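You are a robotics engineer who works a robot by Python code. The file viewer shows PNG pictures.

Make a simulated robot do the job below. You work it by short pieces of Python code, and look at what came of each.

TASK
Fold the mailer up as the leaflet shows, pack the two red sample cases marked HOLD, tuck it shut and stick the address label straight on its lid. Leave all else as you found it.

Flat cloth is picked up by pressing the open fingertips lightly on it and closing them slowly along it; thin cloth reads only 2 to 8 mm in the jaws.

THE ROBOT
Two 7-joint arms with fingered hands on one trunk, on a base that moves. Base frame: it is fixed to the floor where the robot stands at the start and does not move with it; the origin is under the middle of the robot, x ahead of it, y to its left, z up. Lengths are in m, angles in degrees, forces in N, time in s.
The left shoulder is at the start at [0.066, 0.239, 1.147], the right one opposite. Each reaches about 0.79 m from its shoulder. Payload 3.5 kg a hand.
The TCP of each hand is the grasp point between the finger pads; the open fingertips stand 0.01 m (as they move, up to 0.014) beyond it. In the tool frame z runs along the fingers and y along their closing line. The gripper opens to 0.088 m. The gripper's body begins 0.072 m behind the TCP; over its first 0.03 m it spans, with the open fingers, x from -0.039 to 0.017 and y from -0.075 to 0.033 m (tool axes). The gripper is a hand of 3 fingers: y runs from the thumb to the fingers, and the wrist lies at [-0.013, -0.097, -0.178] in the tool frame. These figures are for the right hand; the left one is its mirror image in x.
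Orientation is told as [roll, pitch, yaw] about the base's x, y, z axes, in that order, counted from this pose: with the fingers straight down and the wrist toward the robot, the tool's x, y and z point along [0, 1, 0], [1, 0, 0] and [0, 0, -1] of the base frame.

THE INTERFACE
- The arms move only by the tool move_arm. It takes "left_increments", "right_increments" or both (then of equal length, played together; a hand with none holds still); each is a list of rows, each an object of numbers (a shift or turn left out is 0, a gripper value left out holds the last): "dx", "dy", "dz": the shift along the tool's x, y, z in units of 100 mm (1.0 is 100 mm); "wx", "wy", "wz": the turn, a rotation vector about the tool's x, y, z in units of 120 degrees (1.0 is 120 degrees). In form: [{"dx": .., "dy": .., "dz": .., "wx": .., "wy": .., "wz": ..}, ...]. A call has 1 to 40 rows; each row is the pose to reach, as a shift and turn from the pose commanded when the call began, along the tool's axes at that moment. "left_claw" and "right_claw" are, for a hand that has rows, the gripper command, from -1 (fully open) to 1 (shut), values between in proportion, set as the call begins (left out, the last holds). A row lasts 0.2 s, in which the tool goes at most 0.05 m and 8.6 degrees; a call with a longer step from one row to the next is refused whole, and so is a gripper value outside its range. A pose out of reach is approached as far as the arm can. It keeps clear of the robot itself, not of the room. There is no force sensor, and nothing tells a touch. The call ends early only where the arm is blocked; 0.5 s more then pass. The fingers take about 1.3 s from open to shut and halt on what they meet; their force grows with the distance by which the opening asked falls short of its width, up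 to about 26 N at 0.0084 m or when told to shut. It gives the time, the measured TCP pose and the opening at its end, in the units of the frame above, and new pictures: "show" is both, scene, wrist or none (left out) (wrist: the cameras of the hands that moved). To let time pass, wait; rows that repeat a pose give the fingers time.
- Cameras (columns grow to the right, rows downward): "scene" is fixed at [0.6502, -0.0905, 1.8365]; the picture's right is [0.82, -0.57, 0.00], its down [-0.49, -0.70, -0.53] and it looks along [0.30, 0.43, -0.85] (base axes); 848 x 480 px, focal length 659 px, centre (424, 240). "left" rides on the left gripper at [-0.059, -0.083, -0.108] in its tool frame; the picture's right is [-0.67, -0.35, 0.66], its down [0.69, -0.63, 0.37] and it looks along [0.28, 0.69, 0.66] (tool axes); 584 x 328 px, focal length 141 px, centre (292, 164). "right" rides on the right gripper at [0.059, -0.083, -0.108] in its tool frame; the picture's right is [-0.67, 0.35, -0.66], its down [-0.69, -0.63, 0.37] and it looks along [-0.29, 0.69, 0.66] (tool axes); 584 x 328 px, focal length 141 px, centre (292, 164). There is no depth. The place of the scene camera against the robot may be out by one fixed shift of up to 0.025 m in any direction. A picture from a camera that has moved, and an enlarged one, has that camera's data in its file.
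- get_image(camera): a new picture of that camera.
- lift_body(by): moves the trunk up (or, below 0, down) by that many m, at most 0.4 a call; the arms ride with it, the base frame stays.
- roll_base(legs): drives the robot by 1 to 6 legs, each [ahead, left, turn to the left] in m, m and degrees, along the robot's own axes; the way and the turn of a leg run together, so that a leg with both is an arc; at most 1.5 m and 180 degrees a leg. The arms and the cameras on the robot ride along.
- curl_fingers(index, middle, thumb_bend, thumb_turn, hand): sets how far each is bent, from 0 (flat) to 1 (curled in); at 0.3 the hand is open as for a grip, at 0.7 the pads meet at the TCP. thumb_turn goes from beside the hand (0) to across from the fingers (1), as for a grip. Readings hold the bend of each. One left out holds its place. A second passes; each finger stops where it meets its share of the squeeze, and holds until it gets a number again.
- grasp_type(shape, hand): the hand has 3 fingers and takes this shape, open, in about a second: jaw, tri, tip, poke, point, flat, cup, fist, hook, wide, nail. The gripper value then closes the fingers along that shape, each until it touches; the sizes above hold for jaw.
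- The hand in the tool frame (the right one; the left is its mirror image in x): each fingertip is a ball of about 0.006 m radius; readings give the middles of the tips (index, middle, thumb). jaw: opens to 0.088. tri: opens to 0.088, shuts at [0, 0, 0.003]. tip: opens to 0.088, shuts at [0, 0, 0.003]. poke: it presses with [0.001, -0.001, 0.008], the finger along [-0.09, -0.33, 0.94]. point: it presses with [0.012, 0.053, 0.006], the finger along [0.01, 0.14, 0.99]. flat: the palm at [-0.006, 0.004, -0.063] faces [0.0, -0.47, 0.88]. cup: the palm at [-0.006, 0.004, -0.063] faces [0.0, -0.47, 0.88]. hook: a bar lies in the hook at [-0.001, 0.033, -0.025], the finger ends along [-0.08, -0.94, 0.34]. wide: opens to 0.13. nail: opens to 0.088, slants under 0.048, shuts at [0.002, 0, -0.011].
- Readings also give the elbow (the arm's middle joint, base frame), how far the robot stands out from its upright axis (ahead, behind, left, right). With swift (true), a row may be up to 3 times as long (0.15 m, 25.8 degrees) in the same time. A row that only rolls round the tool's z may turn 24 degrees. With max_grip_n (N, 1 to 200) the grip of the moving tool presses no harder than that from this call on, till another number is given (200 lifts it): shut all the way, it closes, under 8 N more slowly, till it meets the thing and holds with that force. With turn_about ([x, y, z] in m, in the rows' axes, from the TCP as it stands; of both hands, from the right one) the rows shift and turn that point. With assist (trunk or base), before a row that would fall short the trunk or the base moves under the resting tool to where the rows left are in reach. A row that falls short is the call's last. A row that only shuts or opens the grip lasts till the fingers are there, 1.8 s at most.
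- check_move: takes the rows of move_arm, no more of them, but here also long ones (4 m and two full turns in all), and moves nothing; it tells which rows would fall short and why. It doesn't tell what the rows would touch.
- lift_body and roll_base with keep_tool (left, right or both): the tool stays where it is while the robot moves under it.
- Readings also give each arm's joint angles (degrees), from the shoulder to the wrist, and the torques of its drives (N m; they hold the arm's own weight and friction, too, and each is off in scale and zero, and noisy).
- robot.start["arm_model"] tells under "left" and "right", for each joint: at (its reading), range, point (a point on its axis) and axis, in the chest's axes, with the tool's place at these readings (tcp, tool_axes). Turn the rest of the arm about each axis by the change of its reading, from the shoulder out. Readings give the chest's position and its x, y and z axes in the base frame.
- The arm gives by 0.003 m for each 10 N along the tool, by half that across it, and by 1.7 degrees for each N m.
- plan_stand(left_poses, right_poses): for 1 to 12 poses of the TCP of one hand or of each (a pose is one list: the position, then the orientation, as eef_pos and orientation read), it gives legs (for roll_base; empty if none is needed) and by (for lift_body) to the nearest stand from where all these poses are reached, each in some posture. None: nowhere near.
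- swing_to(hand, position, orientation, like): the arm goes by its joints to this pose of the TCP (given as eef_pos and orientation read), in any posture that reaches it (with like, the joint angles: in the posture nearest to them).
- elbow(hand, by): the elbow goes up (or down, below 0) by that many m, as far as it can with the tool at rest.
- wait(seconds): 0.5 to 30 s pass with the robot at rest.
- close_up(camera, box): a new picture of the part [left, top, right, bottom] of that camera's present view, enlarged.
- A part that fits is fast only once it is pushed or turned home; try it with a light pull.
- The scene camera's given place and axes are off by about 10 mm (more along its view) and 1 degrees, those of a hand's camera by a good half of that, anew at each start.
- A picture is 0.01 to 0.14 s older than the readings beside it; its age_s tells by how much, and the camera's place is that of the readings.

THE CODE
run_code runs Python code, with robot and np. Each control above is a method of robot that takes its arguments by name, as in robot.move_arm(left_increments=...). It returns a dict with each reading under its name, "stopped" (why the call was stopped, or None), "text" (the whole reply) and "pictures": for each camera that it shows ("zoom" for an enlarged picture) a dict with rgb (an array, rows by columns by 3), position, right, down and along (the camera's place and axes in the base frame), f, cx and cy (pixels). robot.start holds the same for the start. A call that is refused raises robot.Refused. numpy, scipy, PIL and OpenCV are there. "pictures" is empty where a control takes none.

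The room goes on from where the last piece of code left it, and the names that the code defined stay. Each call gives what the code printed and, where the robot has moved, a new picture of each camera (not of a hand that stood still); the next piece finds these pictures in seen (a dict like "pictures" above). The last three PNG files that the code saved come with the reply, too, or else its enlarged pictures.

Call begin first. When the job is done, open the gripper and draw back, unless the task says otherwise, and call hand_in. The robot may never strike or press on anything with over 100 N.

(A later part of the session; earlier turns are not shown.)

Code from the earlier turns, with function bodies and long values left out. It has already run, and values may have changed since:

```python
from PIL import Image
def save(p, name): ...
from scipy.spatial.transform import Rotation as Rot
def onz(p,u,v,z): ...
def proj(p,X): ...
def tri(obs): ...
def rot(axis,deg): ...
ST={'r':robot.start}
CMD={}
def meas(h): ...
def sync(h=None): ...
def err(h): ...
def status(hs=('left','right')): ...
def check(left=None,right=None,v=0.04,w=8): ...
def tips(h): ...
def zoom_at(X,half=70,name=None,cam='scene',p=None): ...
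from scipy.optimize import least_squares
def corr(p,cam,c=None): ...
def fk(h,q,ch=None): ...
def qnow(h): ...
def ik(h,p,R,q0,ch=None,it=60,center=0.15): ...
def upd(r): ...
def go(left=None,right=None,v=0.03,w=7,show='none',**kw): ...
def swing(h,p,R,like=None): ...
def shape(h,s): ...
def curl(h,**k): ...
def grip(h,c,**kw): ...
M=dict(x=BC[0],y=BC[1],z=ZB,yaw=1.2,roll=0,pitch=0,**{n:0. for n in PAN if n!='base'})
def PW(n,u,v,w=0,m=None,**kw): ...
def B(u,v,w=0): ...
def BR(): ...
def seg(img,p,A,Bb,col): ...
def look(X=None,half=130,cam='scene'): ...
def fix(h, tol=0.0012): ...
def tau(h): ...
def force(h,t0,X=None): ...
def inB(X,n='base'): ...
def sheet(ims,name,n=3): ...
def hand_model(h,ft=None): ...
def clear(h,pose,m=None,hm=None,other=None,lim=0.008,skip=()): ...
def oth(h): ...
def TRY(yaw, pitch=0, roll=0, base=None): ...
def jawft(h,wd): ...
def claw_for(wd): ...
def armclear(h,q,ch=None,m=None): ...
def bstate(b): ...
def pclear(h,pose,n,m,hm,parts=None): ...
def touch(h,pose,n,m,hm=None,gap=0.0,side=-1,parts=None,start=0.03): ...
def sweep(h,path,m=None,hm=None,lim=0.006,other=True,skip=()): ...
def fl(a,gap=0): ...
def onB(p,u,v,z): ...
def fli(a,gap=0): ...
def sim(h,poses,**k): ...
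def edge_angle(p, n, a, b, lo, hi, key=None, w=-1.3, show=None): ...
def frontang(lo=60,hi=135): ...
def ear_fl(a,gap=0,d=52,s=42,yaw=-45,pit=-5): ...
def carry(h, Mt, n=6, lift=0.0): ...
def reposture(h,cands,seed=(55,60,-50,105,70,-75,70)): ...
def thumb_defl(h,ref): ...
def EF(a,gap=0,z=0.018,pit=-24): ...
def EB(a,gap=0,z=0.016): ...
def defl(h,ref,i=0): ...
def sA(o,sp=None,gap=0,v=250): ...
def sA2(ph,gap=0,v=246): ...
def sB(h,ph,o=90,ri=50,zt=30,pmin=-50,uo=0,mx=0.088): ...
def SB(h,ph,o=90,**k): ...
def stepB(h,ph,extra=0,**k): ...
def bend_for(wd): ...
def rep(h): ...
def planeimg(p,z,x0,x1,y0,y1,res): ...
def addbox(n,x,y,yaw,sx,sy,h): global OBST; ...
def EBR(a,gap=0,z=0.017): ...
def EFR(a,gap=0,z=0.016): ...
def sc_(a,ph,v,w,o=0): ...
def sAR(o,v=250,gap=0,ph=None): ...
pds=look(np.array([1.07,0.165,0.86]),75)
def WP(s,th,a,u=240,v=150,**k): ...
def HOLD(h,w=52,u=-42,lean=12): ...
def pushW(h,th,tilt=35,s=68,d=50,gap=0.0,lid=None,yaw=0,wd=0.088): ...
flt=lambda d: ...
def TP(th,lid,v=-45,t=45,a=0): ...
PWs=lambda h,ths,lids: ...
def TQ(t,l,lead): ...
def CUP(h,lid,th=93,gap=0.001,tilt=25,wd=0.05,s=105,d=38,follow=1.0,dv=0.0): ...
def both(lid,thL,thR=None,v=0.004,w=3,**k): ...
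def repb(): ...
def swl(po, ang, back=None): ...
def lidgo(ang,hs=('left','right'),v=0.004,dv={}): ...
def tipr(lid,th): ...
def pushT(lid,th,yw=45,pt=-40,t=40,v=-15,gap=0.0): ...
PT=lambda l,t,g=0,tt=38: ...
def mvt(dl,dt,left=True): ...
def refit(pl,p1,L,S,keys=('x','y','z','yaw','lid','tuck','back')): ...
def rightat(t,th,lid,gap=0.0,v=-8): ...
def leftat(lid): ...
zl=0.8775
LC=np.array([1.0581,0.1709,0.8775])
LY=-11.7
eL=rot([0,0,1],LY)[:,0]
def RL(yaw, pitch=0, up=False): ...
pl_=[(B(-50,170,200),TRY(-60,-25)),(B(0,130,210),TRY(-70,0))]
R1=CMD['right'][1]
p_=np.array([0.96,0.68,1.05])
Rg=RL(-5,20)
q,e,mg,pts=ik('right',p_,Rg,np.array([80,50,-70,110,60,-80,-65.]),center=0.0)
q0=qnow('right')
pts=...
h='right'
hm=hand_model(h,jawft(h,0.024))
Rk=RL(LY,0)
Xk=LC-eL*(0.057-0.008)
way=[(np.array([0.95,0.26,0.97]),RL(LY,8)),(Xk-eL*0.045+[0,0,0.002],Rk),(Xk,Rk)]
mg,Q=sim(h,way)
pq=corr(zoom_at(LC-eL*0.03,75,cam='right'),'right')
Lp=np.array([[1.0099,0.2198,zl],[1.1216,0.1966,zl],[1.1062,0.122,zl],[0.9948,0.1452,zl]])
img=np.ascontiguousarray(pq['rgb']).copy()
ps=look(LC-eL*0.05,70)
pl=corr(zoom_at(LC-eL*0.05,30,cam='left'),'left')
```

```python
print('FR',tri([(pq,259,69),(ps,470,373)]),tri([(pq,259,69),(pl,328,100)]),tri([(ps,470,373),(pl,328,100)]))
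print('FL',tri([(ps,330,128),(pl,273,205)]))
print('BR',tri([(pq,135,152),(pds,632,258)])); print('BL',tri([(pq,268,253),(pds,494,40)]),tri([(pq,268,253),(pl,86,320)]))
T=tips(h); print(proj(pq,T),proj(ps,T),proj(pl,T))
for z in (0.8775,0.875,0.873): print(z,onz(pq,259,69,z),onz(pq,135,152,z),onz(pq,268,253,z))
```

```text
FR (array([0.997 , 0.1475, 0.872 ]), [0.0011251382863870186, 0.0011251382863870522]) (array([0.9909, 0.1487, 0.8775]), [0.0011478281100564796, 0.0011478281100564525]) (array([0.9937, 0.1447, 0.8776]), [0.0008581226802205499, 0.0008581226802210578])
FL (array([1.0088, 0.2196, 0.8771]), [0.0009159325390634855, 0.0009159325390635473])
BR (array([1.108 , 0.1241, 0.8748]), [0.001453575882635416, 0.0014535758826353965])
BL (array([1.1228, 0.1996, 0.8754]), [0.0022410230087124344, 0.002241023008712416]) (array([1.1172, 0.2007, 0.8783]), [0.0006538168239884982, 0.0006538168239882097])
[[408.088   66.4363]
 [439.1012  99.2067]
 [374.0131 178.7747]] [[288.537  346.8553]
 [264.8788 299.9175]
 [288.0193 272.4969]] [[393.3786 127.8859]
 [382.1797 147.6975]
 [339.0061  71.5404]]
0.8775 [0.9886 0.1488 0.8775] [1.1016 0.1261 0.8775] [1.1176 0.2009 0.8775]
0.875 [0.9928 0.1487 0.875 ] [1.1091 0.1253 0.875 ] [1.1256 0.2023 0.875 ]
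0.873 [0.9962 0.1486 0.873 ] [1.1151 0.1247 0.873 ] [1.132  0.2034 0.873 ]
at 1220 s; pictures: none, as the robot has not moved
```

```python
Xk=np.array([1.0018,0.1824,0.8778])+eL*0.009
go(right=(Xk-eL*0.02,Rk),v=0.006); fix(h,0.0008)
go(right=(Xk,Rk),v=0.004); fix(h,0.0008); print(tips(h),err(h))
ps=look(LC-eL*0.04,60); save(ps,'b.png')
pl=corr(zoom_at(LC-eL*0.045,25,cam='left'),'left'); save(pl,'c.png')
```

```text
[[1.0114 0.1743 0.8602]
 [1.0145 0.1882 0.8605]
 [1.0122 0.1805 0.8951]] (array([-1.013 , -0.2749, -0.2   ]), array([ 0.0045, -0.1999,  0.2   ]))
at 1224 s; pictures: scene, right, b.png, c.png
```

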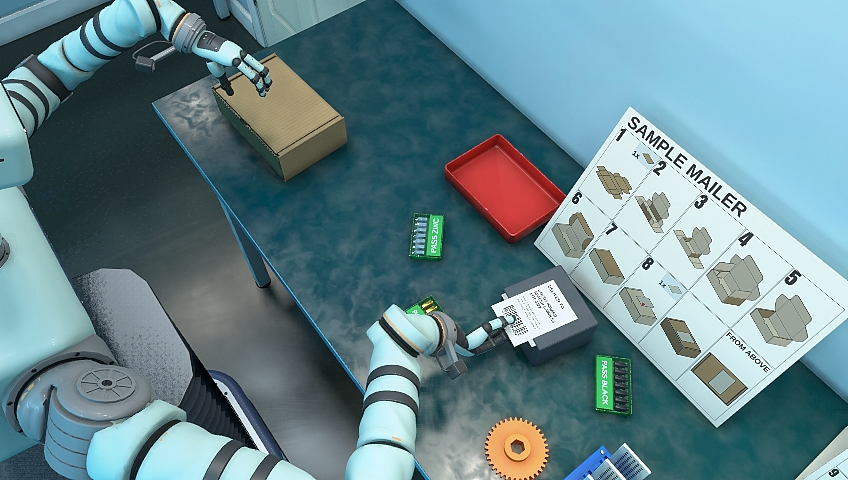

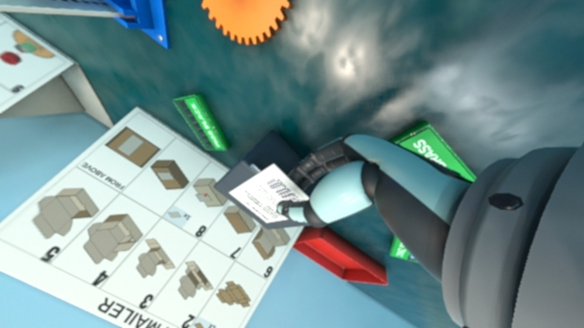

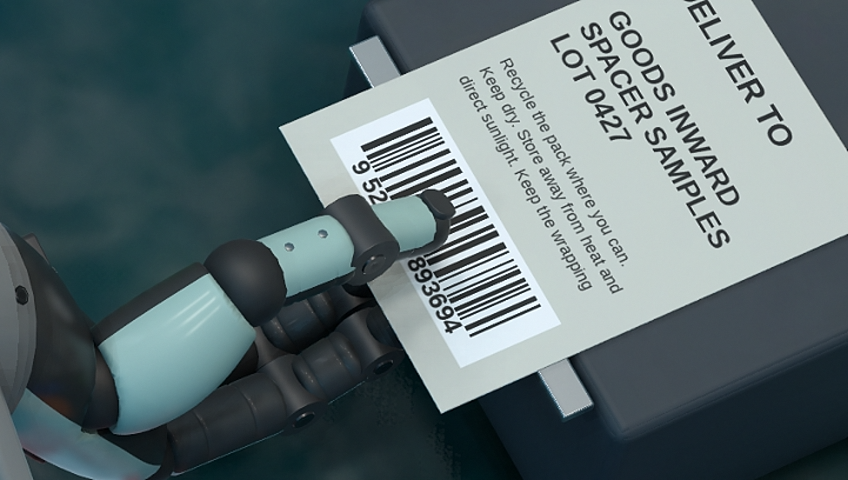

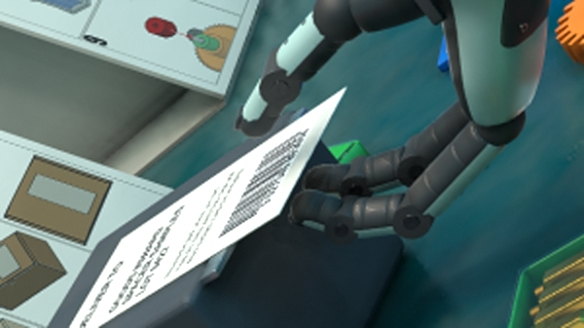

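```python
grip(h,1.0,max_grip_n=10); print(tips(h),err(h),ST['r']['right_bend'],ST['r']['right_grip_width'])
ps=look(LC-eL*0.02,70); save(ps,'b.png')
pl=corr(zoom_at(LC-eL*0.02,35,cam='left'),'left'); save(pl,'c.png')
```

```text
[[1.0124 0.1754 0.8737]
 [1.0144 0.1885 0.8727]
 [1.0123 0.1792 0.8815]] (array([-0.913 , -0.2749,  0.    ]), array([-0.0126, -0.2997, -0.    ])) [0.7, 0.7, 0.7, 1.0] 0.0
at 1225 s; pictures: scene, right, b.png, c.png
```

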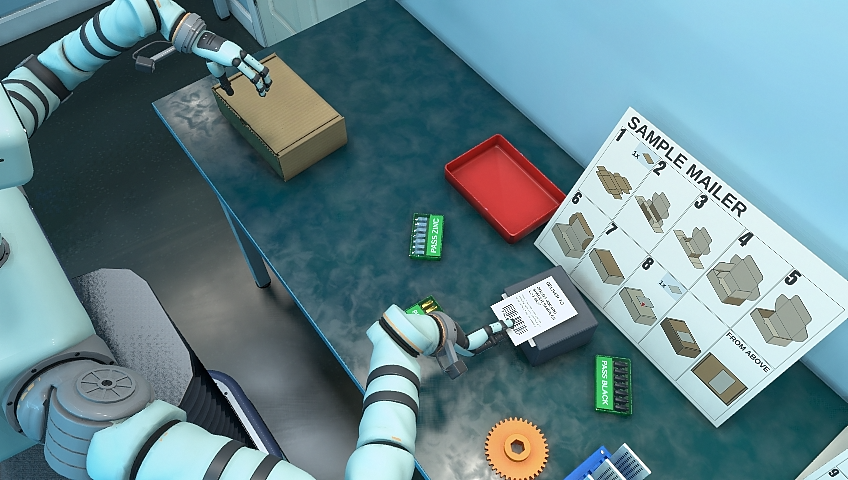

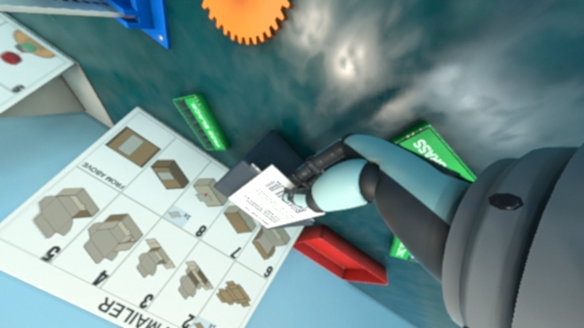

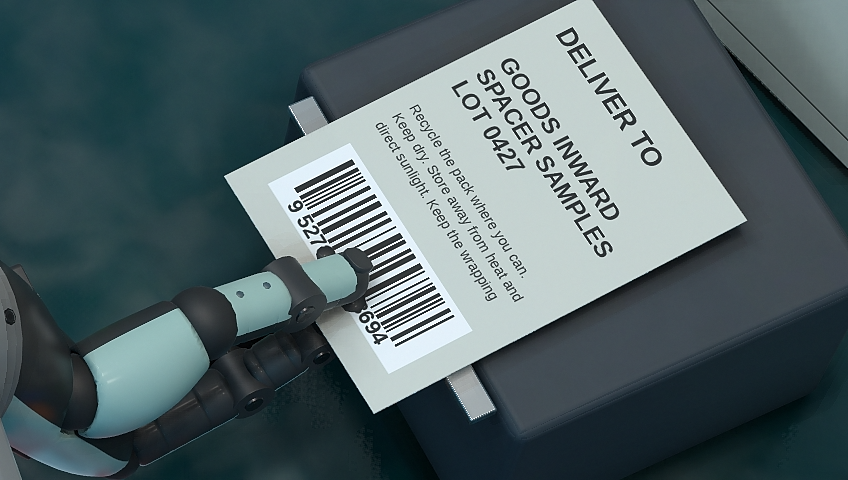

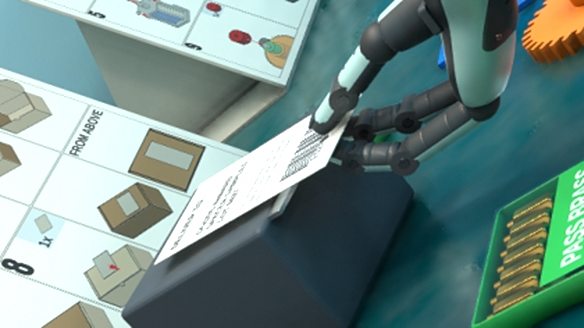

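```python
go(right=[(Xk+[0,0,0.012]-eL*0.004,Rk),(Xk+[0,0,0.05]-eL*0.03,Rk)],v=0.005); print(tips(h),ST['r']['right_grip_width'])
Xl=LC+[0,0,0.05]-eL*0.03
ps=look(Xl,70); save(ps,'b.png')
pl=corr(zoom_at(Xl,40,cam='left'),'left'); save(pl,'c.png')
pq=corr(zoom_at(Xl,80,cam='right'),'right'); save(pq,'a.png')
```

```text
[[0.9814 0.1794 0.9245]
 [0.9841 0.1922 0.9256]
 [0.982  0.1835 0.9341]] 0.0
at 1228 s; pictures: scene, right, b.png, c.png, a.png
```

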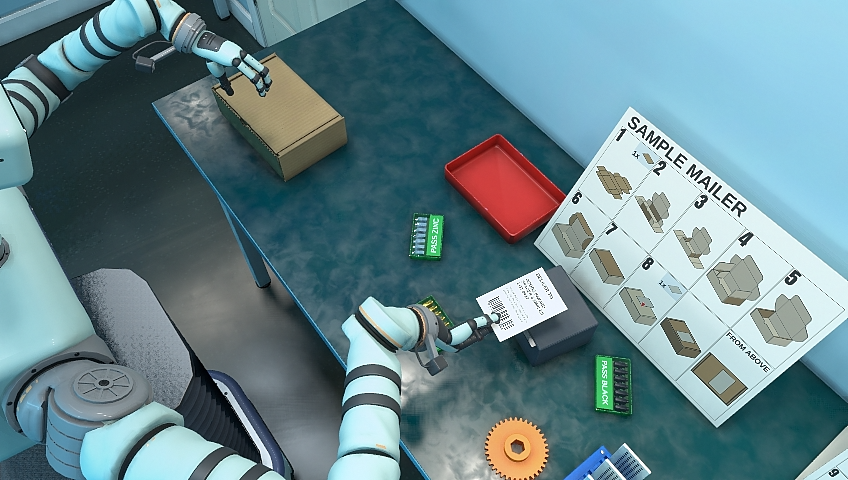

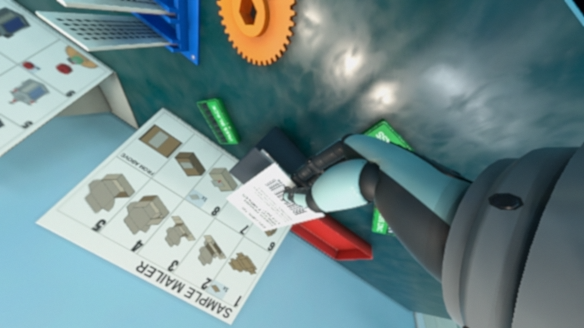

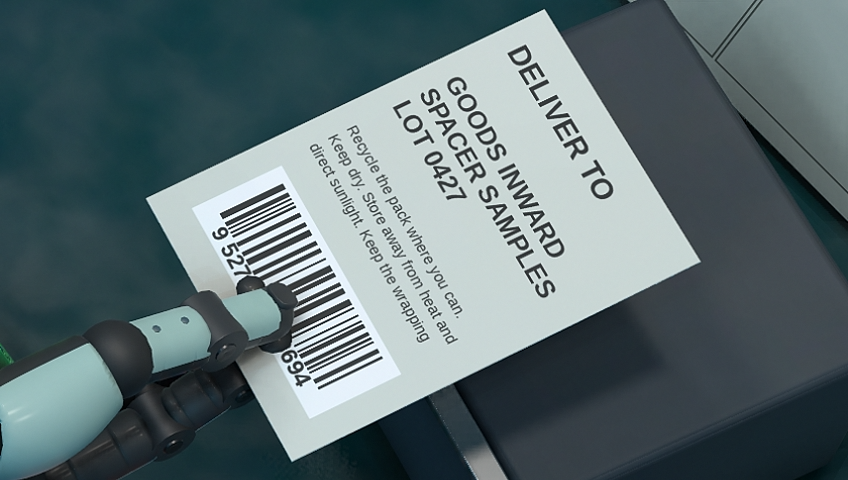

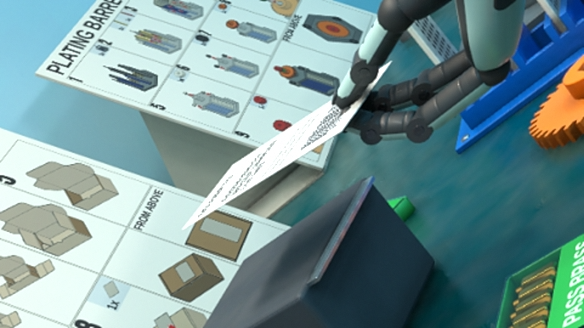

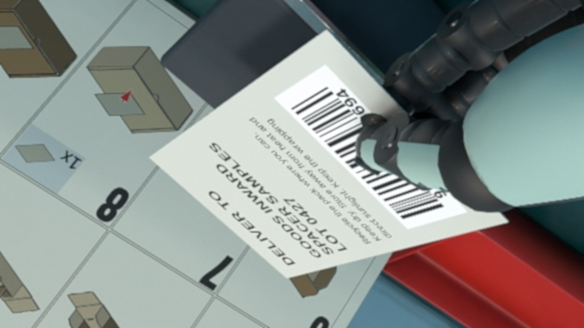

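```python
LCN={'FL':(-57.2,38.2),'BL':(57.2,38.2),'BR':(57.2,-38.2),'FR':(-57.2,-38.2)}
def fitL(obs,X0,R0_):
    def res(x):
        R=Rot.from_rotvec(x[3:]).as_matrix()@R0_; X=X0+x[:3]; o=[]
        for p,n,px,wt_ in obs:
            P=X+R@np.array([*LCN[n],0])/1000; k=((P-p['position'])@p['along'])/p['f']*1000
            o+=list((proj(p,P)-px)*k*wt_)
        return o
    s=least_squares(res,np.zeros(6)); R=Rot.from_rotvec(s.x[3:]).as_matrix()@R0_; X=X0+s.x[:3]
    print(np.round(X,4),'ypr',np.round(Rot.from_matrix(R).as_euler('ZYX',degrees=True),2),np.round(s.fun,1)); return X,R
obs=[(ps,'FL',(146,198),1),(ps,'BL',(545,9),1),(ps,'BR',(700,263),1),(ps,'FR',(292,461),1),(pl,'FR',(391,61),1),(pl,'BL',(183,230),1),(pl,'BR',(233,165),1)]
X,R=fitL(obs,Xl,rot([0,0,1],LY))
X2,R2=fitL([(pq,'FR',(328,30),1),(pq,'BR',(150,157),1),(pq,'BL',(288,279),1),(pq,'FL',(507,222),1)],X,R)
p,Rh=meas(h); LT=(Rh.T@(X-p),Rh.T@R); print(np.round(LT[0]*1000,1),np.round(LT[1],3)); print((tips(h)-X)@R*1000)
pq_ref=pq
```

```text
[1.0258 0.1767 0.9355] ypr [-11.07  -5.18   3.65] [-0.3  0.3 -0.2  0.7  0.   0.4 -0.5  0.4 -0.3 -0.1 -1.3  0.4 -0.4  0.2]
[1.023  0.1818 0.9333] ypr [-10.6   -5.68   4.14] [-0.1 -0.   0.2  0.1 -0.3 -0.1  0.2 -0. ]
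[-2.5 -5.4 47.2] [[-0.009 -0.998  0.064]
 [-0.083 -0.063 -0.995]
 [ 0.996 -0.014 -0.083]]
[[-44.8932  -6.4015  -6.5169]
 [-44.5808   6.7388  -6.2646]
 [-44.2527  -1.606    2.7801]]
at 1228 s; pictures: none, as the robot has not moved
```

```python
go(right=(np.array([0.97,0.26,0.98]),RL(-5,8)),v=0.012,w=3)
upd(robot.roll_base(legs=[[0,0.22,0]])); sync(); print(ST['r']['robot x, y, heading']); status()
M.update(lid=90,tuck=92,back=90)
ZL=inB(PW('lid',220,0,-2.6))[2]; print('lid top',ZL)
UL,VL=-0.5,-19
def LP(tilt,gap=0.0,du=0,dv=0,dyaw=0):
    R=BR()@rot([0,0,1],dyaw)@rot([0,1,0],tilt); E=B(UL+57.2+du,VL+dv,ZL+gap); X=E-R[:,0]*0.0572
    Rh=R@LT[1].T; return (X-Rh@LT[0],Rh)
for t in (8,10,12,14,16): print(t,inB(LP(t)[0]),clear('right',LP(t),lim=0.008))
way=[(np.array([0.93,0.65,0.99]),LP(8)[1]),LP(13,50),LP(13,0)]
mg,Q=sim('right',way); print(np.round(Q)); print(check(right=way))
```

```text
[0.3855, 0.7471, 0.8]
left pos [0.8834 0.9496 1.0048] ori [-0.5, -25.2, -54.4] w 0.0641 err mm [0. 0. 0.] deg [0. 0. 0.] 
   q [40.0, 59.4, -1.4, 118.2, 110.1, -75.4, 10.2] elbow [0.5998, 1.2298, 0.9671]
right pos [0.9661 0.4774 0.9803] ori [-0.3, 82.2, 174.7] w 0.0 err mm [0. 0. 0.] deg [0. 0. 0.] 
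   q [82.2, 82.6, -67.4, 125.3, 73.4, -82.6, -77.7] elbow [0.6449, 0.2632, 1.1335]
lid top 74.0
8 [-47.2 -21.1  87.2] {'index>front': -4.0, 'middle>front': -5.3, 'index>lid': -3.3, 'indexTip>lid': 3.2, 'middle>lid': -6.4, 'middleTip>lid': 1.6, 'index>tuck': -2.2, 'middle>tuck': -7.0}
10 [-46.7 -21.1  90.9] {'index>front': 0.6, 'middle>front': -5.5, 'index>lid': 1.0, 'indexTip>lid': 6.7, 'middle>lid': -7.9, 'middleTip>lid': 5.1, 'index>tuck': 1.6, 'middle>tuck': -7.0}
12 [-46.  -21.1  94.5] {'index>front': 5.2, 'middle>front': -4.7, 'index>lid': 5.4, 'middle>lid': -5.6, 'index>tuck': 5.9, 'middle>tuck': -5.5}
14 [-45.2 -21.1  98. ] {'middle>front': -1.3, 'middle>lid': -1.8, 'middle>tuck': -1.2}
16 [-44.3 -21.1 101.6] {'middle>front': 2.6, 'middle>lid': 2.5, 'middle>tuck': 3.2}
right worst margin 17 at pose 0 [ 88.  73. -69. 127.  79. -94. -71.] end [ 102.   28.  -86.  106.   86. -103.  -49.]
[[  98.   56.  -74.  123.   88. -104.  -61.]
 [ 106.   30.  -82.  107.   94. -107.  -50.]
 [ 102.   28.  -86.  106.   86. -103.  -49.]]
every row is in reach
right fingertips at the last pose, as now bent (base frame): [[0.905, 0.778, 0.898], [0.904, 0.792, 0.897], [0.906, 0.783, 0.905]]
at 1233 s; pictures: scene, right, left
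```

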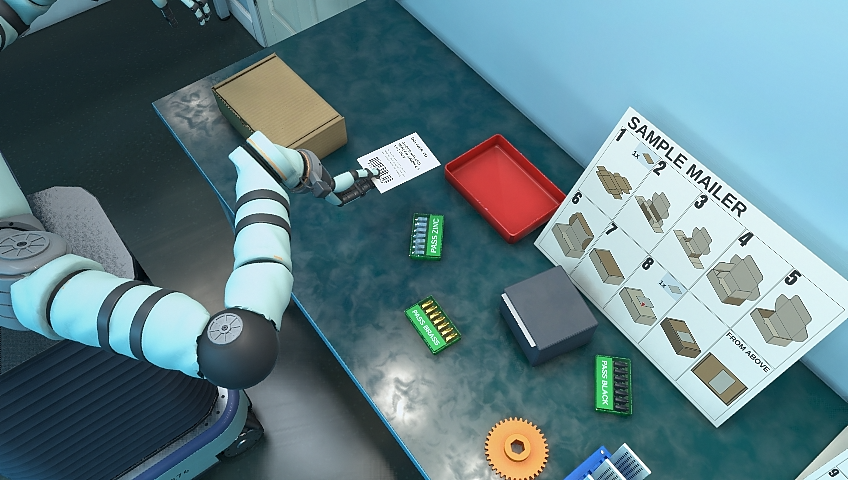

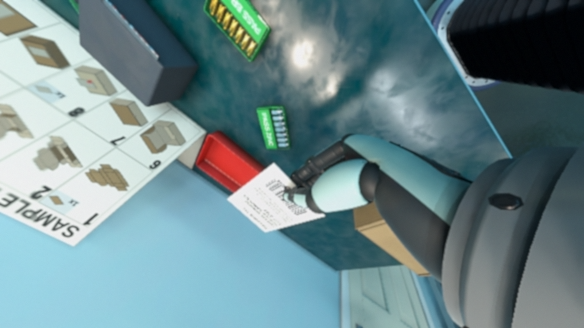

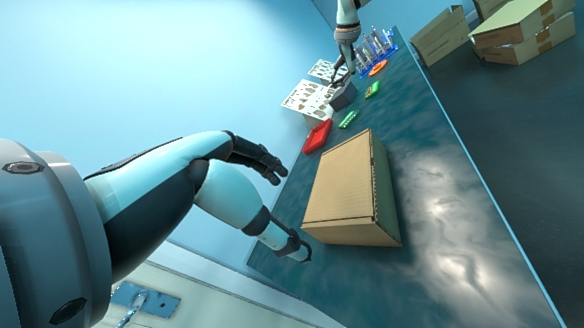

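```python
pbx=look(B(0,0,72),100); save(pbx,'a.png')
way=[(np.array([0.93,0.65,0.99]),LP(10)[1]),LP(17,50),LP(17,20)]
print(sweep('right',way,lim=0.02))
go(right=way[:2],v=0.015,w=3); go(right=way[2],v=0.008); fix('right',0.0008)
ps=look(B(0,-19,90),100); save(ps,'b.png')
pl=corr(zoom_at(B(0,-19,90),70,cam='left'),'left'); save(pl,'c.png')
pq=corr(zoom_at(B(0,-19,100),80,cam='right'),'right')
```

```text
{}
at 1240 s; pictures: scene, right, a.png, b.png, c.png
```

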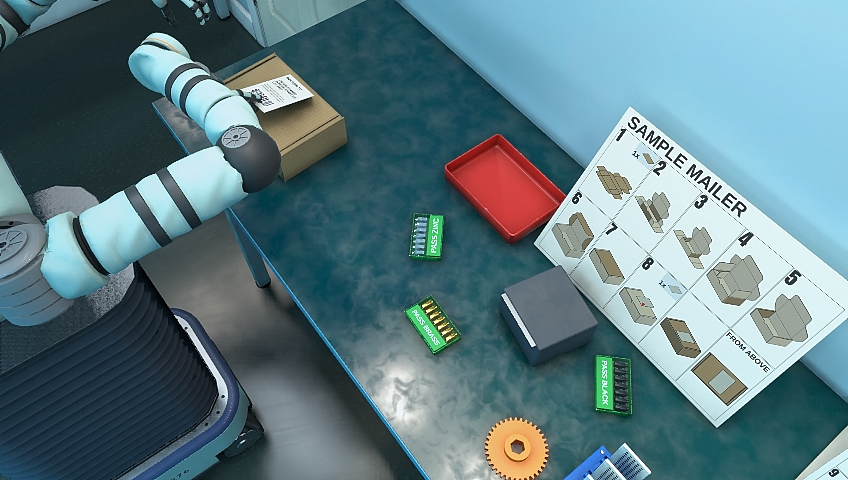

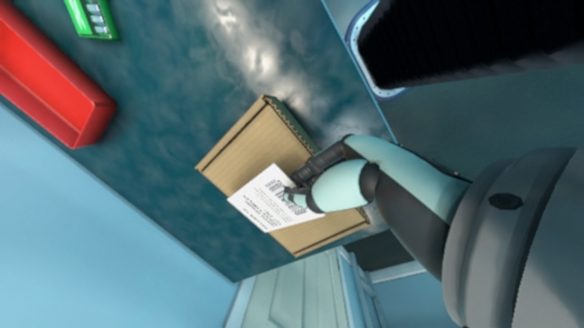

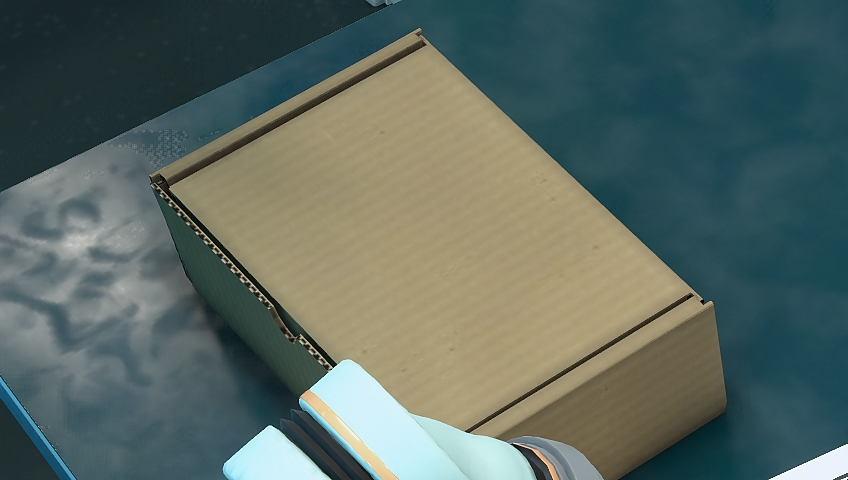

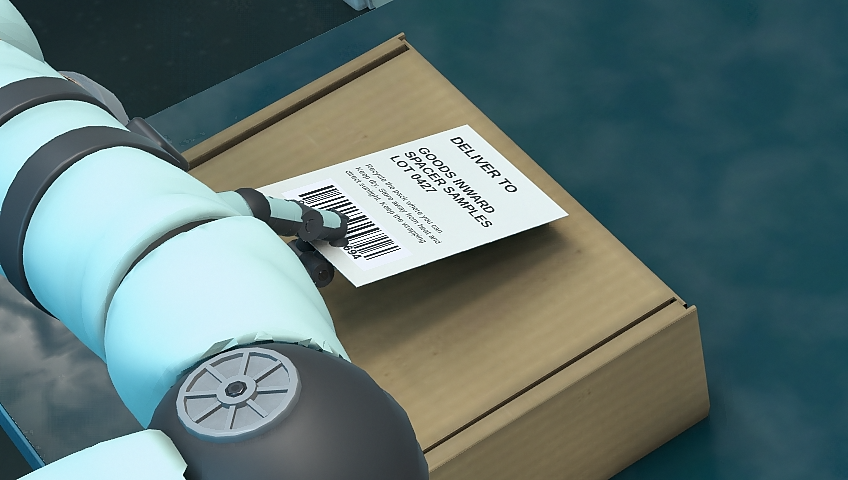

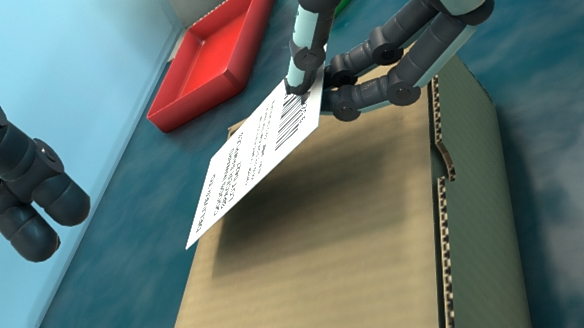

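```python
def ang(a,b): d=np.array(b)-np.array(a); return np.degrees(np.arctan2(d[1],d[0]))
a,b=onB(pbx,428,43,73),onB(pbx,697,293,73); print('back',a,b,ang(b,a)-90)
a,b=onB(pbx,170,187,74),onB(pbx,424,44,74); print('left',a,b,ang(a,b))
a,b=onB(pbx,468,432,74),onB(pbx,692,295,74); print('right',a,b,ang(a,b))
a,b=onB(pbx,170,188,74),onB(pbx,335,363,74); print('front',a,b,ang(b,a)-90)
p,Rh=meas('right'); Xp,Rp=p+Rh@LT[0],Rh@LT[1]; print(inB(Xp),Rot.from_matrix(BR().T@Rp).as_euler('ZYX',degrees=True))
X,R=fitL([(ps,'BL',(467,125),1),(ps,'BR',(568,215),1),(ps,'FR',(357,287),1),(pl,'BL',(186,249),1),(pl,'BR',(212,158),1),(pl,'FL',(320,124),1)],Xp,Rp)
print(inB(X),Rot.from_matrix(BR().T@R).as_euler('ZYX',degrees=True),[inB(X+R@np.array([*LCN[n],0])/1000).tolist() for n in LCN])
print([onB(ps,*px,94).tolist() for px in ((467,125),(568,215))])
sheet([pq_ref['rgb'],pq['rgb']],'a.png',2); print(pq_ref['cx'],pq_ref['cy'],pq['cx'],pq['cy'])
```

```text
back [ 74.8 105.8  73. ] [  75.  -108.3   73. ] 0.053522431431318296
left [-70.7 104.   74. ] [ 72.5 105.5  74. ] 0.6001433390555707
right [ -50.5 -108.3   74. ] [  72.1 -108.6   74. ] -0.1402014644937401
front [-71.  103.4  74. ] [-72.4 -36.8  74. ] -0.5721214357908195
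[  1.2 -20.  110.1] [-0.0528 16.9091 -0.0895]
[0.9502 0.7925 0.9157] ypr [ 7.18 16.63  0.31] [-0.6  0.5  0.1  0.  -0.3  0.7  0.3 -0.4 -0.8  0.2 -0.9  0.4]
[  0.9 -15.8 110. ] [ 2.198  16.6295  0.3149] [[-55.3, 20.3, 126.5], [54.3, 24.5, 93.8], [57.1, -51.8, 93.4], [-52.5, -56.0, 126.1]]
[[55.1, 24.6, 94.0], [56.8, -52.2, 94.0]]
390.4 32.8 383.1 36.4
at 1240 s; pictures: a.png
```

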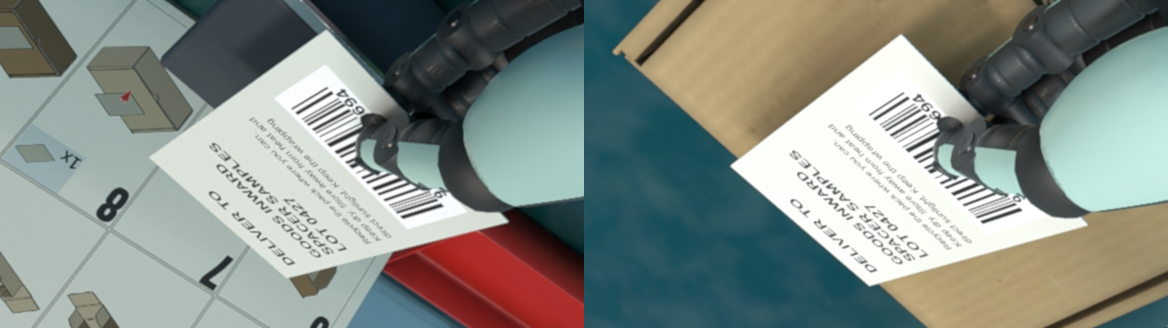

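```python
Rn=BR()@rot([0,0,1],-0.35)@BR().T@R
LT=(Rh.T@(X-p),Rh.T@Rn); VL=-20.5; UL=0.5
go(right=LP(17,6),v=0.004); fix('right',0.0006); print(err('right'))
ps=look(B(10,-19,85),70); save(ps,'b.png')
pl=corr(zoom_at(B(0,-19,85),60,cam='left'),'left'); save(pl,'c.png')
hmL=hand_model('left',jawft('left',-0.004))
for yw in (-15,-35):
    po=(B(UL+57.2-7,VL,ZL+12),TRY(yw)); w=[(B(30,90,150),TRY(-45,-10)),(B(UL+50,VL+15,125),TRY(yw)),po]
    print(yw,sweep('left',w,hm=hmL,lim=0.015)); mg,Q=sim('left',w); print(np.round(Q[-1]))
    pL,RL_,ptsL,_=fk('left',Q[-1]); pR,RR_,ptsR,_=fk('right',qnow('right')); print(np.round(ptsL[5],3),np.round(ptsR[5],3),np.linalg.norm(ptsL[5]-ptsR[5]))
```

```text
(array([0.7063, 0.5906, 0.4347]), array([ 0.1036, -0.1913, -0.1061]))
-15 {'index>lid': (7.1, 2), 'indexTip>lid': (2.6, 2), 'middle>lid': (5.2, 2), 'middleTip>lid': (2.6, 2), 'thumbTip>lid': (3.6, 2), 'middle>back': (11.0, 2), 'middleTip>back': (13.6, 2), 'thumb>lid': (9.3, 2)}
left worst margin 30 at pose 0 [ 48.  58. -11. 114. 102. -76.  18.] end [ 78.  32. -51.  86.  71. -96.  80.]
[ 78.  32. -51.  86.  71. -96.  80.]
[0.907 0.821 1.07 ] [0.774 0.794 1.074] 0.13583770246689827
-35 {'index>lid': (7.1, 2), 'indexTip>lid': (2.6, 2), 'middle>lid': (5.2, 2), 'middleTip>lid': (2.6, 2), 'thumbTip>lid': (3.6, 2), 'middle>back': (10.4, 2), 'middleTip>back': (11.7, 2), 'thumb>lid': (9.3, 2)}
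left worst margin 30 at pose 0 [ 48.  58. -11. 114. 102. -76.  18.] end [ 75.  33. -46.  84.  76. -86.  51.]
[ 75.  33. -46.  84.  76. -86.  51.]
[0.923 0.852 1.07 ] [0.774 0.794 1.074] 0.1594722563423197
at 1242 s; pictures: scene, right, b.png, c.png
```

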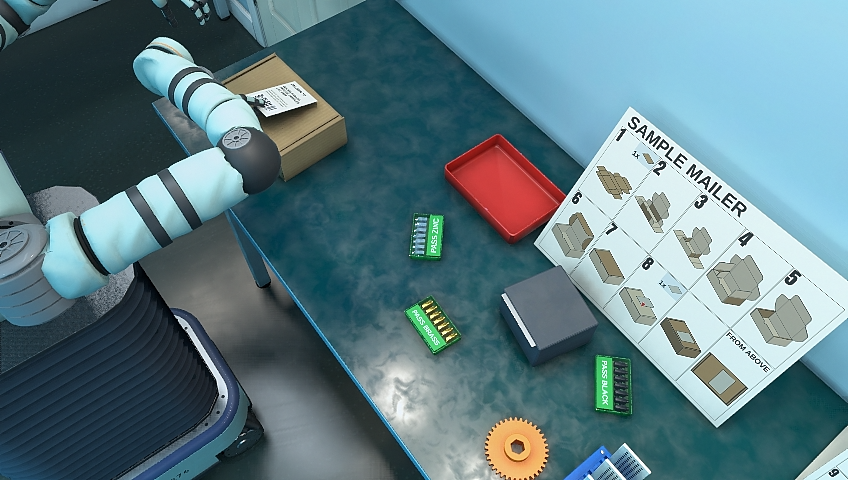

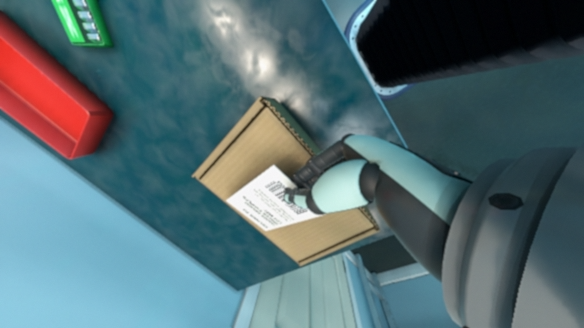

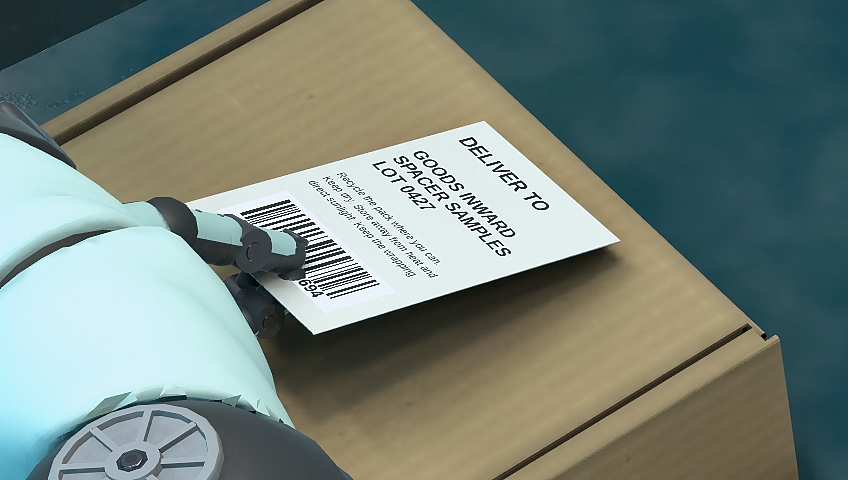

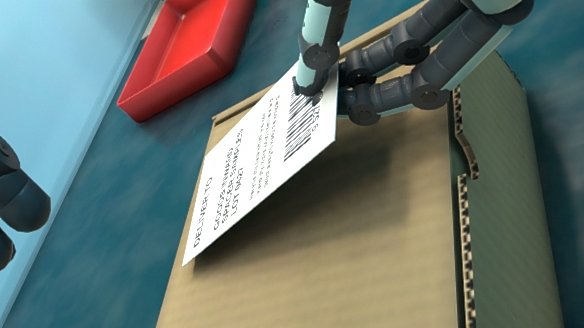

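```python
p,Rh=meas('right'); Xp,Rp=p+Rh@LT[0],Rh@LT[1]
X,R=fitL([(ps,'BL',(485,121),1),(ps,'BR',(620,241),1),(ps,'FR',(314,334),1),(pl,'BL',(182,266),1),(pl,'BR',(205,153),1),(pl,'FL',(335,141),1)],Xp,Rp)
print(inB(X),Rot.from_matrix(BR().T@R).as_euler('ZYX',degrees=True),[inB(X+R@np.array([*LCN[n],0])/1000).tolist() for n in LCN])
a,b=onB(ps,485,121,80),onB(ps,620,241,80); print(a,b,ang(b,a)-90)
a,b=onB(ps,411,0,73),onB(ps,757,323,73); print('lid back',a,b,ang(b,a)-90)
shape('left','jaw')
w=[(B(30,90,150),TRY(-45,-10)),(B(UL+50,VL+10,115),TRY(-35))]
go(left=w[0],v=0.02,w=5,left_claw=1.0,max_grip_n=10); go(left=w[1],v=0.012,w=4); fix('left',0.0008); rep('left'); rep('right')
pl=look(B(10,-19,85),110,'left'); save(pl,'c.png')
```

```text
[0.9534 0.7879 0.9032] ypr [ 4.   16.48 -4.02] [-0.   0.7  0.1 -0.2 -0.7  0.4 -0.  -0.6 -0.6  0.8 -0.4 -0.1]
[  3.6 -20.7  97.5] [-0.989  16.4825 -4.0246] [[-51.3, 18.4, 111.1], [58.4, 16.5, 78.7], [58.6, -59.7, 83.8], [-51.1, -57.8, 116.3]]
[58.3 16.1 80. ] [ 60.1 -56.6  80. ] 1.41831274719803
lid back [75.7 86.  73. ] [  75.4 -108.1   73. ] -0.08855600291994392
[0.71, 0.72, 0.7, 1.0] 0.0002 [[47.3, -12.3, 114.1], [57.3, -2.1, 114.5], [49.1, -5.9, 115.4]] [0.8 0.8 1.7]
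[0.71, 0.71, 0.7, 1.0] 0.0 [[-41.6, -30.9, 104.2], [-41.4, -17.3, 102.6], [-38.8, -24.7, 111.3]] [-0.1 -0.6 -1. ]
at 1248 s; pictures: scene, left, c.png
```

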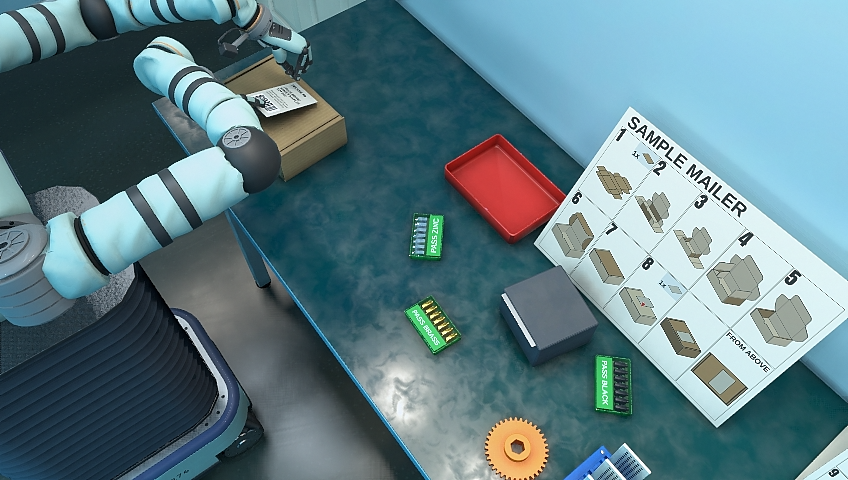

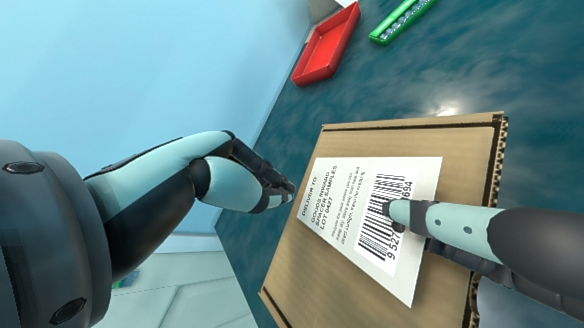

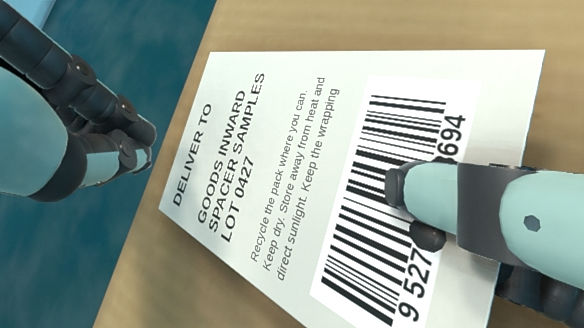

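```python
ps=look(B(10,-19,85),70)
X,R=fitL([(ps,'BL',(485,121),1),(ps,'BR',(620,241),1),(ps,'FR',(314,334),1),(pl,'BL',(159,208),1),(pl,'BR',(210,51),1),(pl,'FR',(545,49),1)],X,R)
print(inB(X),Rot.from_matrix(BR().T@R).as_euler('ZYX',degrees=True),[inB(X+R@np.array([*LCN[n],0])/1000).tolist() for n in LCN])
save(ps,'a.png')
p,Rh=meas('right'); LT=(Rh.T@(X-p),Rh.T@R)
print(clear('right',LP(17,0),lim=0.008))
go(right=LP(17,3),v=0.002,w=1.5); fix('right',0.0006)
go(right=(CMD['right'][0]+[0,0,-0.003],None),v=0.002); rep('right')
ps=look(B(10,-19,85),70); save(ps,'b.png')
pl=look(B(10,-19,85),130,'left'); save(pl,'c.png')
```

```text
[0.9533 0.7877 0.9034] ypr [ 4.08 17.17 -3.39] [-0.2  0.9  0.   0.6 -0.6  0.2 -1.   0.2 -0.7 -0.  -0.2 -0.3]
[  3.5 -20.8  97.7] [-0.9034 17.1658 -3.3909] [[-51.2, 18.2, 112.5], [58.1, 16.5, 78.7], [58.2, -59.8, 83.0], [-51.0, -58.1, 116.8]]
{'middle>front': 2.9, 'middle>lid': 2.8, 'middle>tuck': 3.5}
[0.71, 0.71, 0.7, 1.0] 0.0 [[-42.7, -28.9, 97.0], [-42.5, -15.3, 96.3], [-39.9, -23.2, 104.5]] [-0.7  1.9  0.6]
at 1251 s; pictures: scene, right, a.png, b.png, c.png
```

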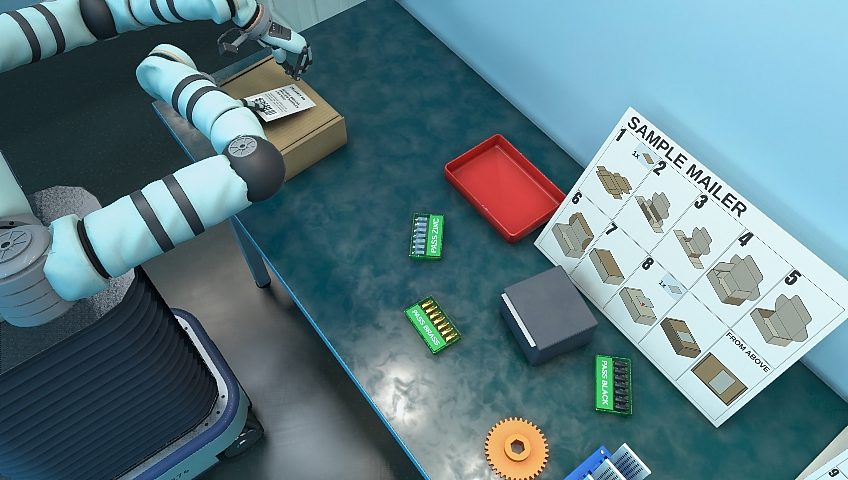

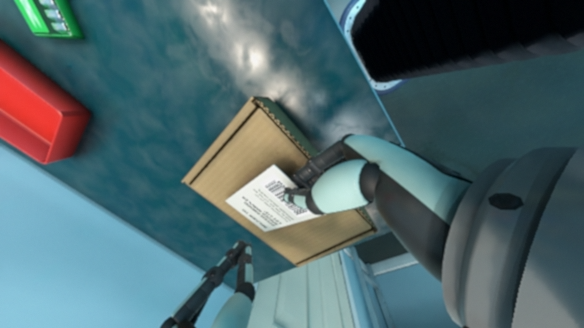

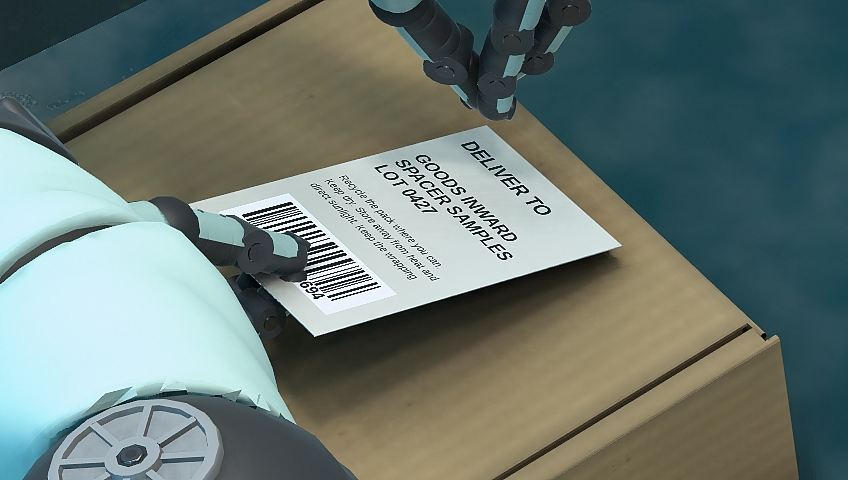

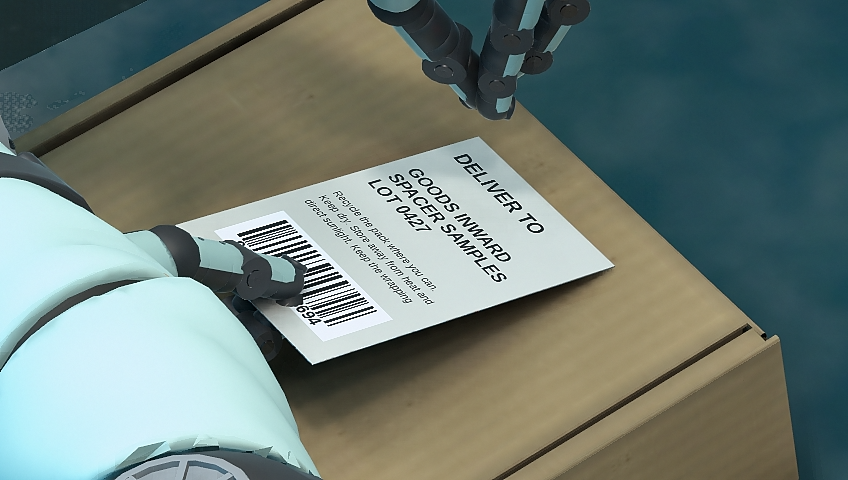

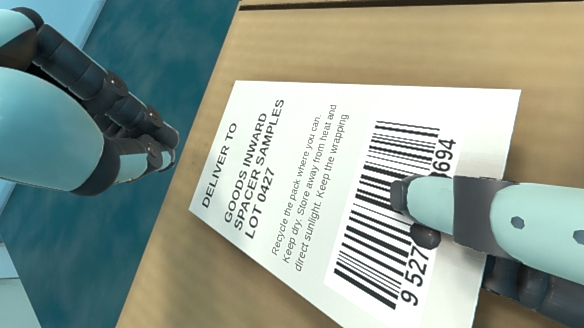

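```python
X,R=fitL([(ps,'BL',(478,137),1),(ps,'BR',(614,266),1),(ps,'FR',(312,364),1),(pl,'BL',(189,210),1),(pl,'BR',(236,80),1),(pl,'FR',(521,89),1)],X,R)
print(inB(X),Rot.from_matrix(BR().T@R).as_euler('ZYX',degrees=True),[inB(X+R@np.array([*LCN[n],0])/1000).tolist() for n in LCN])
a,b=onB(ps,478,137,74),onB(ps,614,266,74); print(a,b,ang(b,a)-90)
a,b=onB(pl,189,210,74),onB(pl,236,80,74); print(a,b,ang(b,a)-90)
a,b=onB(pl,116,327,73),onB(pl,237,12,73); print('lid back',a,b,ang(b,a)-90)
```

```text
[0.9505 0.7893 0.894 ] ypr [ 4.98 16.59 -0.02] [-0.3  0.2 -0.1  0.1 -0.5  0.2 -0.1 -0.3 -0.2  0.1 -0.4 -0.2]
[  0.9 -19.   88.3] [-0.0111 16.5948 -0.0245] [[-53.9, 19.2, 104.6], [55.7, 19.1, 71.9], [55.7, -57.3, 72.0], [-53.9, -57.2, 104.7]]
[55.1 17.2 74. ] [ 55. -59.  74.] -0.07519126853154035
[54.  18.9 74. ] [ 54.1 -56.7  74. ] 0.07578802393764761
lid back [73.8 92.5 73. ] [  72.3 -101.9   73. ] -0.44208829068497835
at 1251 s; pictures: none, as the robot has not moved
```

```python
T=inB(tips('left')); d=np.array([46.0,-24,87])-T[0]
go(left=(CMD['left'][0]+BR()@d/1000,None),v=0.006); fix('left',0.0006); rep('left')
t0=tau('left')
for i in range(4):
    go(left=(CMD['left'][0]+[0,0,-0.002],None),v=0.002); rep('left'); print(np.round(force('left',t0),1))
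pl=look(B(10,-19,85),150,'left'); save(pl,'c.png')
pq=look(B(10,-19,85),90,'right'); save(pq,'a.png')
```

```text
[0.71, 0.72, 0.7, 1.0] 0.0002 [[45.2, -25.3, 85.3], [55.3, -15.2, 85.7], [47.0, -18.9, 86.6]] [-0.2 -0.4  0.4]
[0.71, 0.72, 0.7, 1.0] 0.0002 [[45.7, -25.0, 83.9], [55.8, -14.8, 84.3], [47.5, -18.6, 85.2]] [ 0.3 -0.   1. ]
[-1.   0.5  0.4]
[0.71, 0.72, 0.7, 1.0] 0.0002 [[46.1, -24.7, 81.5], [56.2, -14.6, 81.9], [48.0, -18.3, 82.8]] [0.7 0.3 0.6]
[-0.4  0.4  0.4]
[0.71, 0.72, 0.71, 1.0] 0.0002 [[45.8, -24.8, 81.1], [55.9, -14.6, 81.5], [47.6, -18.4, 82.4]] [0.4 0.2 2.2]
[-1.3  1.1  4.3]
[0.71, 0.72, 0.71, 1.0] 0.0002 [[48.2, -24.3, 82.5], [56.4, -14.4, 82.0], [48.6, -18.5, 81.9]] [0.9 0.5 4.7]
[-0.6  0.2  5.3]
at 1255 s; pictures: scene, left, c.png, a.png
```

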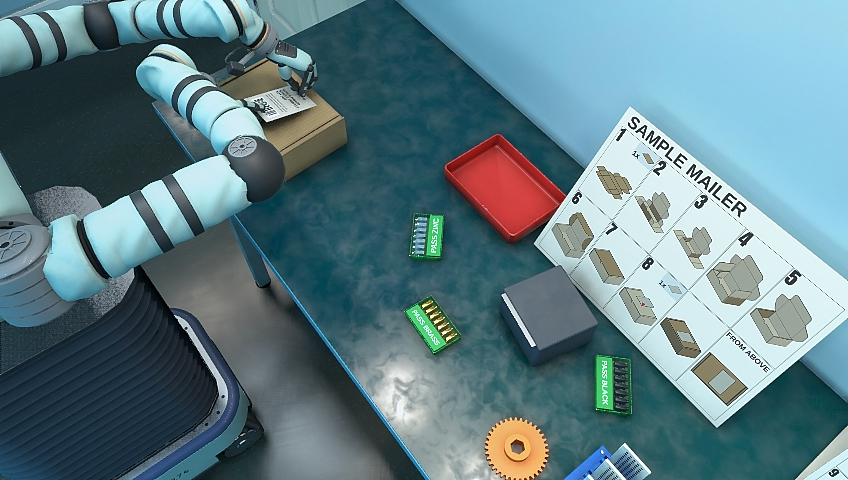

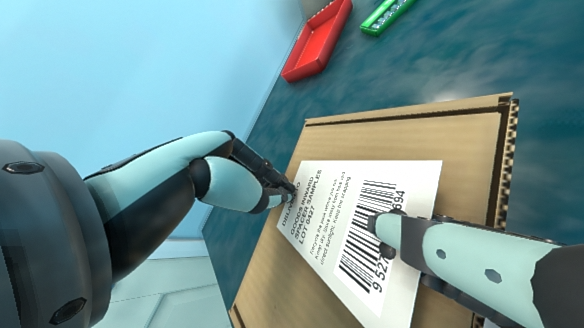

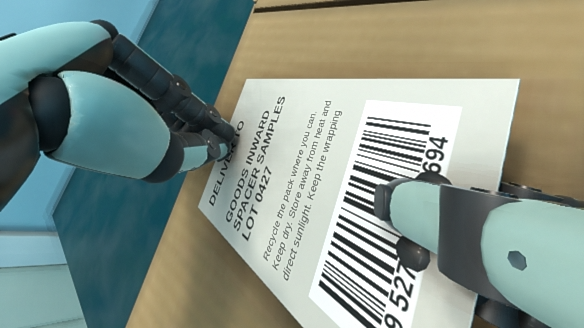

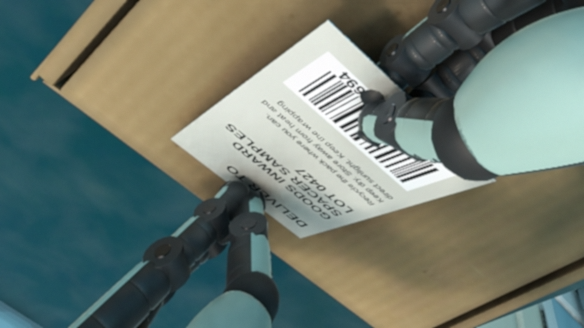

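```python
curl('right',index=0.69,middle=0.69,thumb_bend=0.5); rep('right')
pl=look(B(0,-19,85),150,'left'); a=pl['rgb']
go(right=(CMD['right'][0]+BR()@[-0.008,0,0.0],None),v=0.002); rep('right')
pl=look(B(0,-19,85),150,'left'); sheet([a,pl['rgb']],'c.png',2)
```

```text
[0.71, 0.7, 0.67, 1.0] 0.0149 [[-42.5, -30.9, 97.6], [-42.8, -14.9, 95.8], [-31.3, -22.7, 123.9]] [-1.   1.8  0.6]
[0.7, 0.71, 0.66, 1.0] 0.0179 [[-53.3, -32.2, 97.4], [-53.0, -17.4, 97.5], [-39.8, -23.1, 124.9]] [-2.2 -0.5  1.4]
at 1257 s; pictures: scene, right, c.png
```

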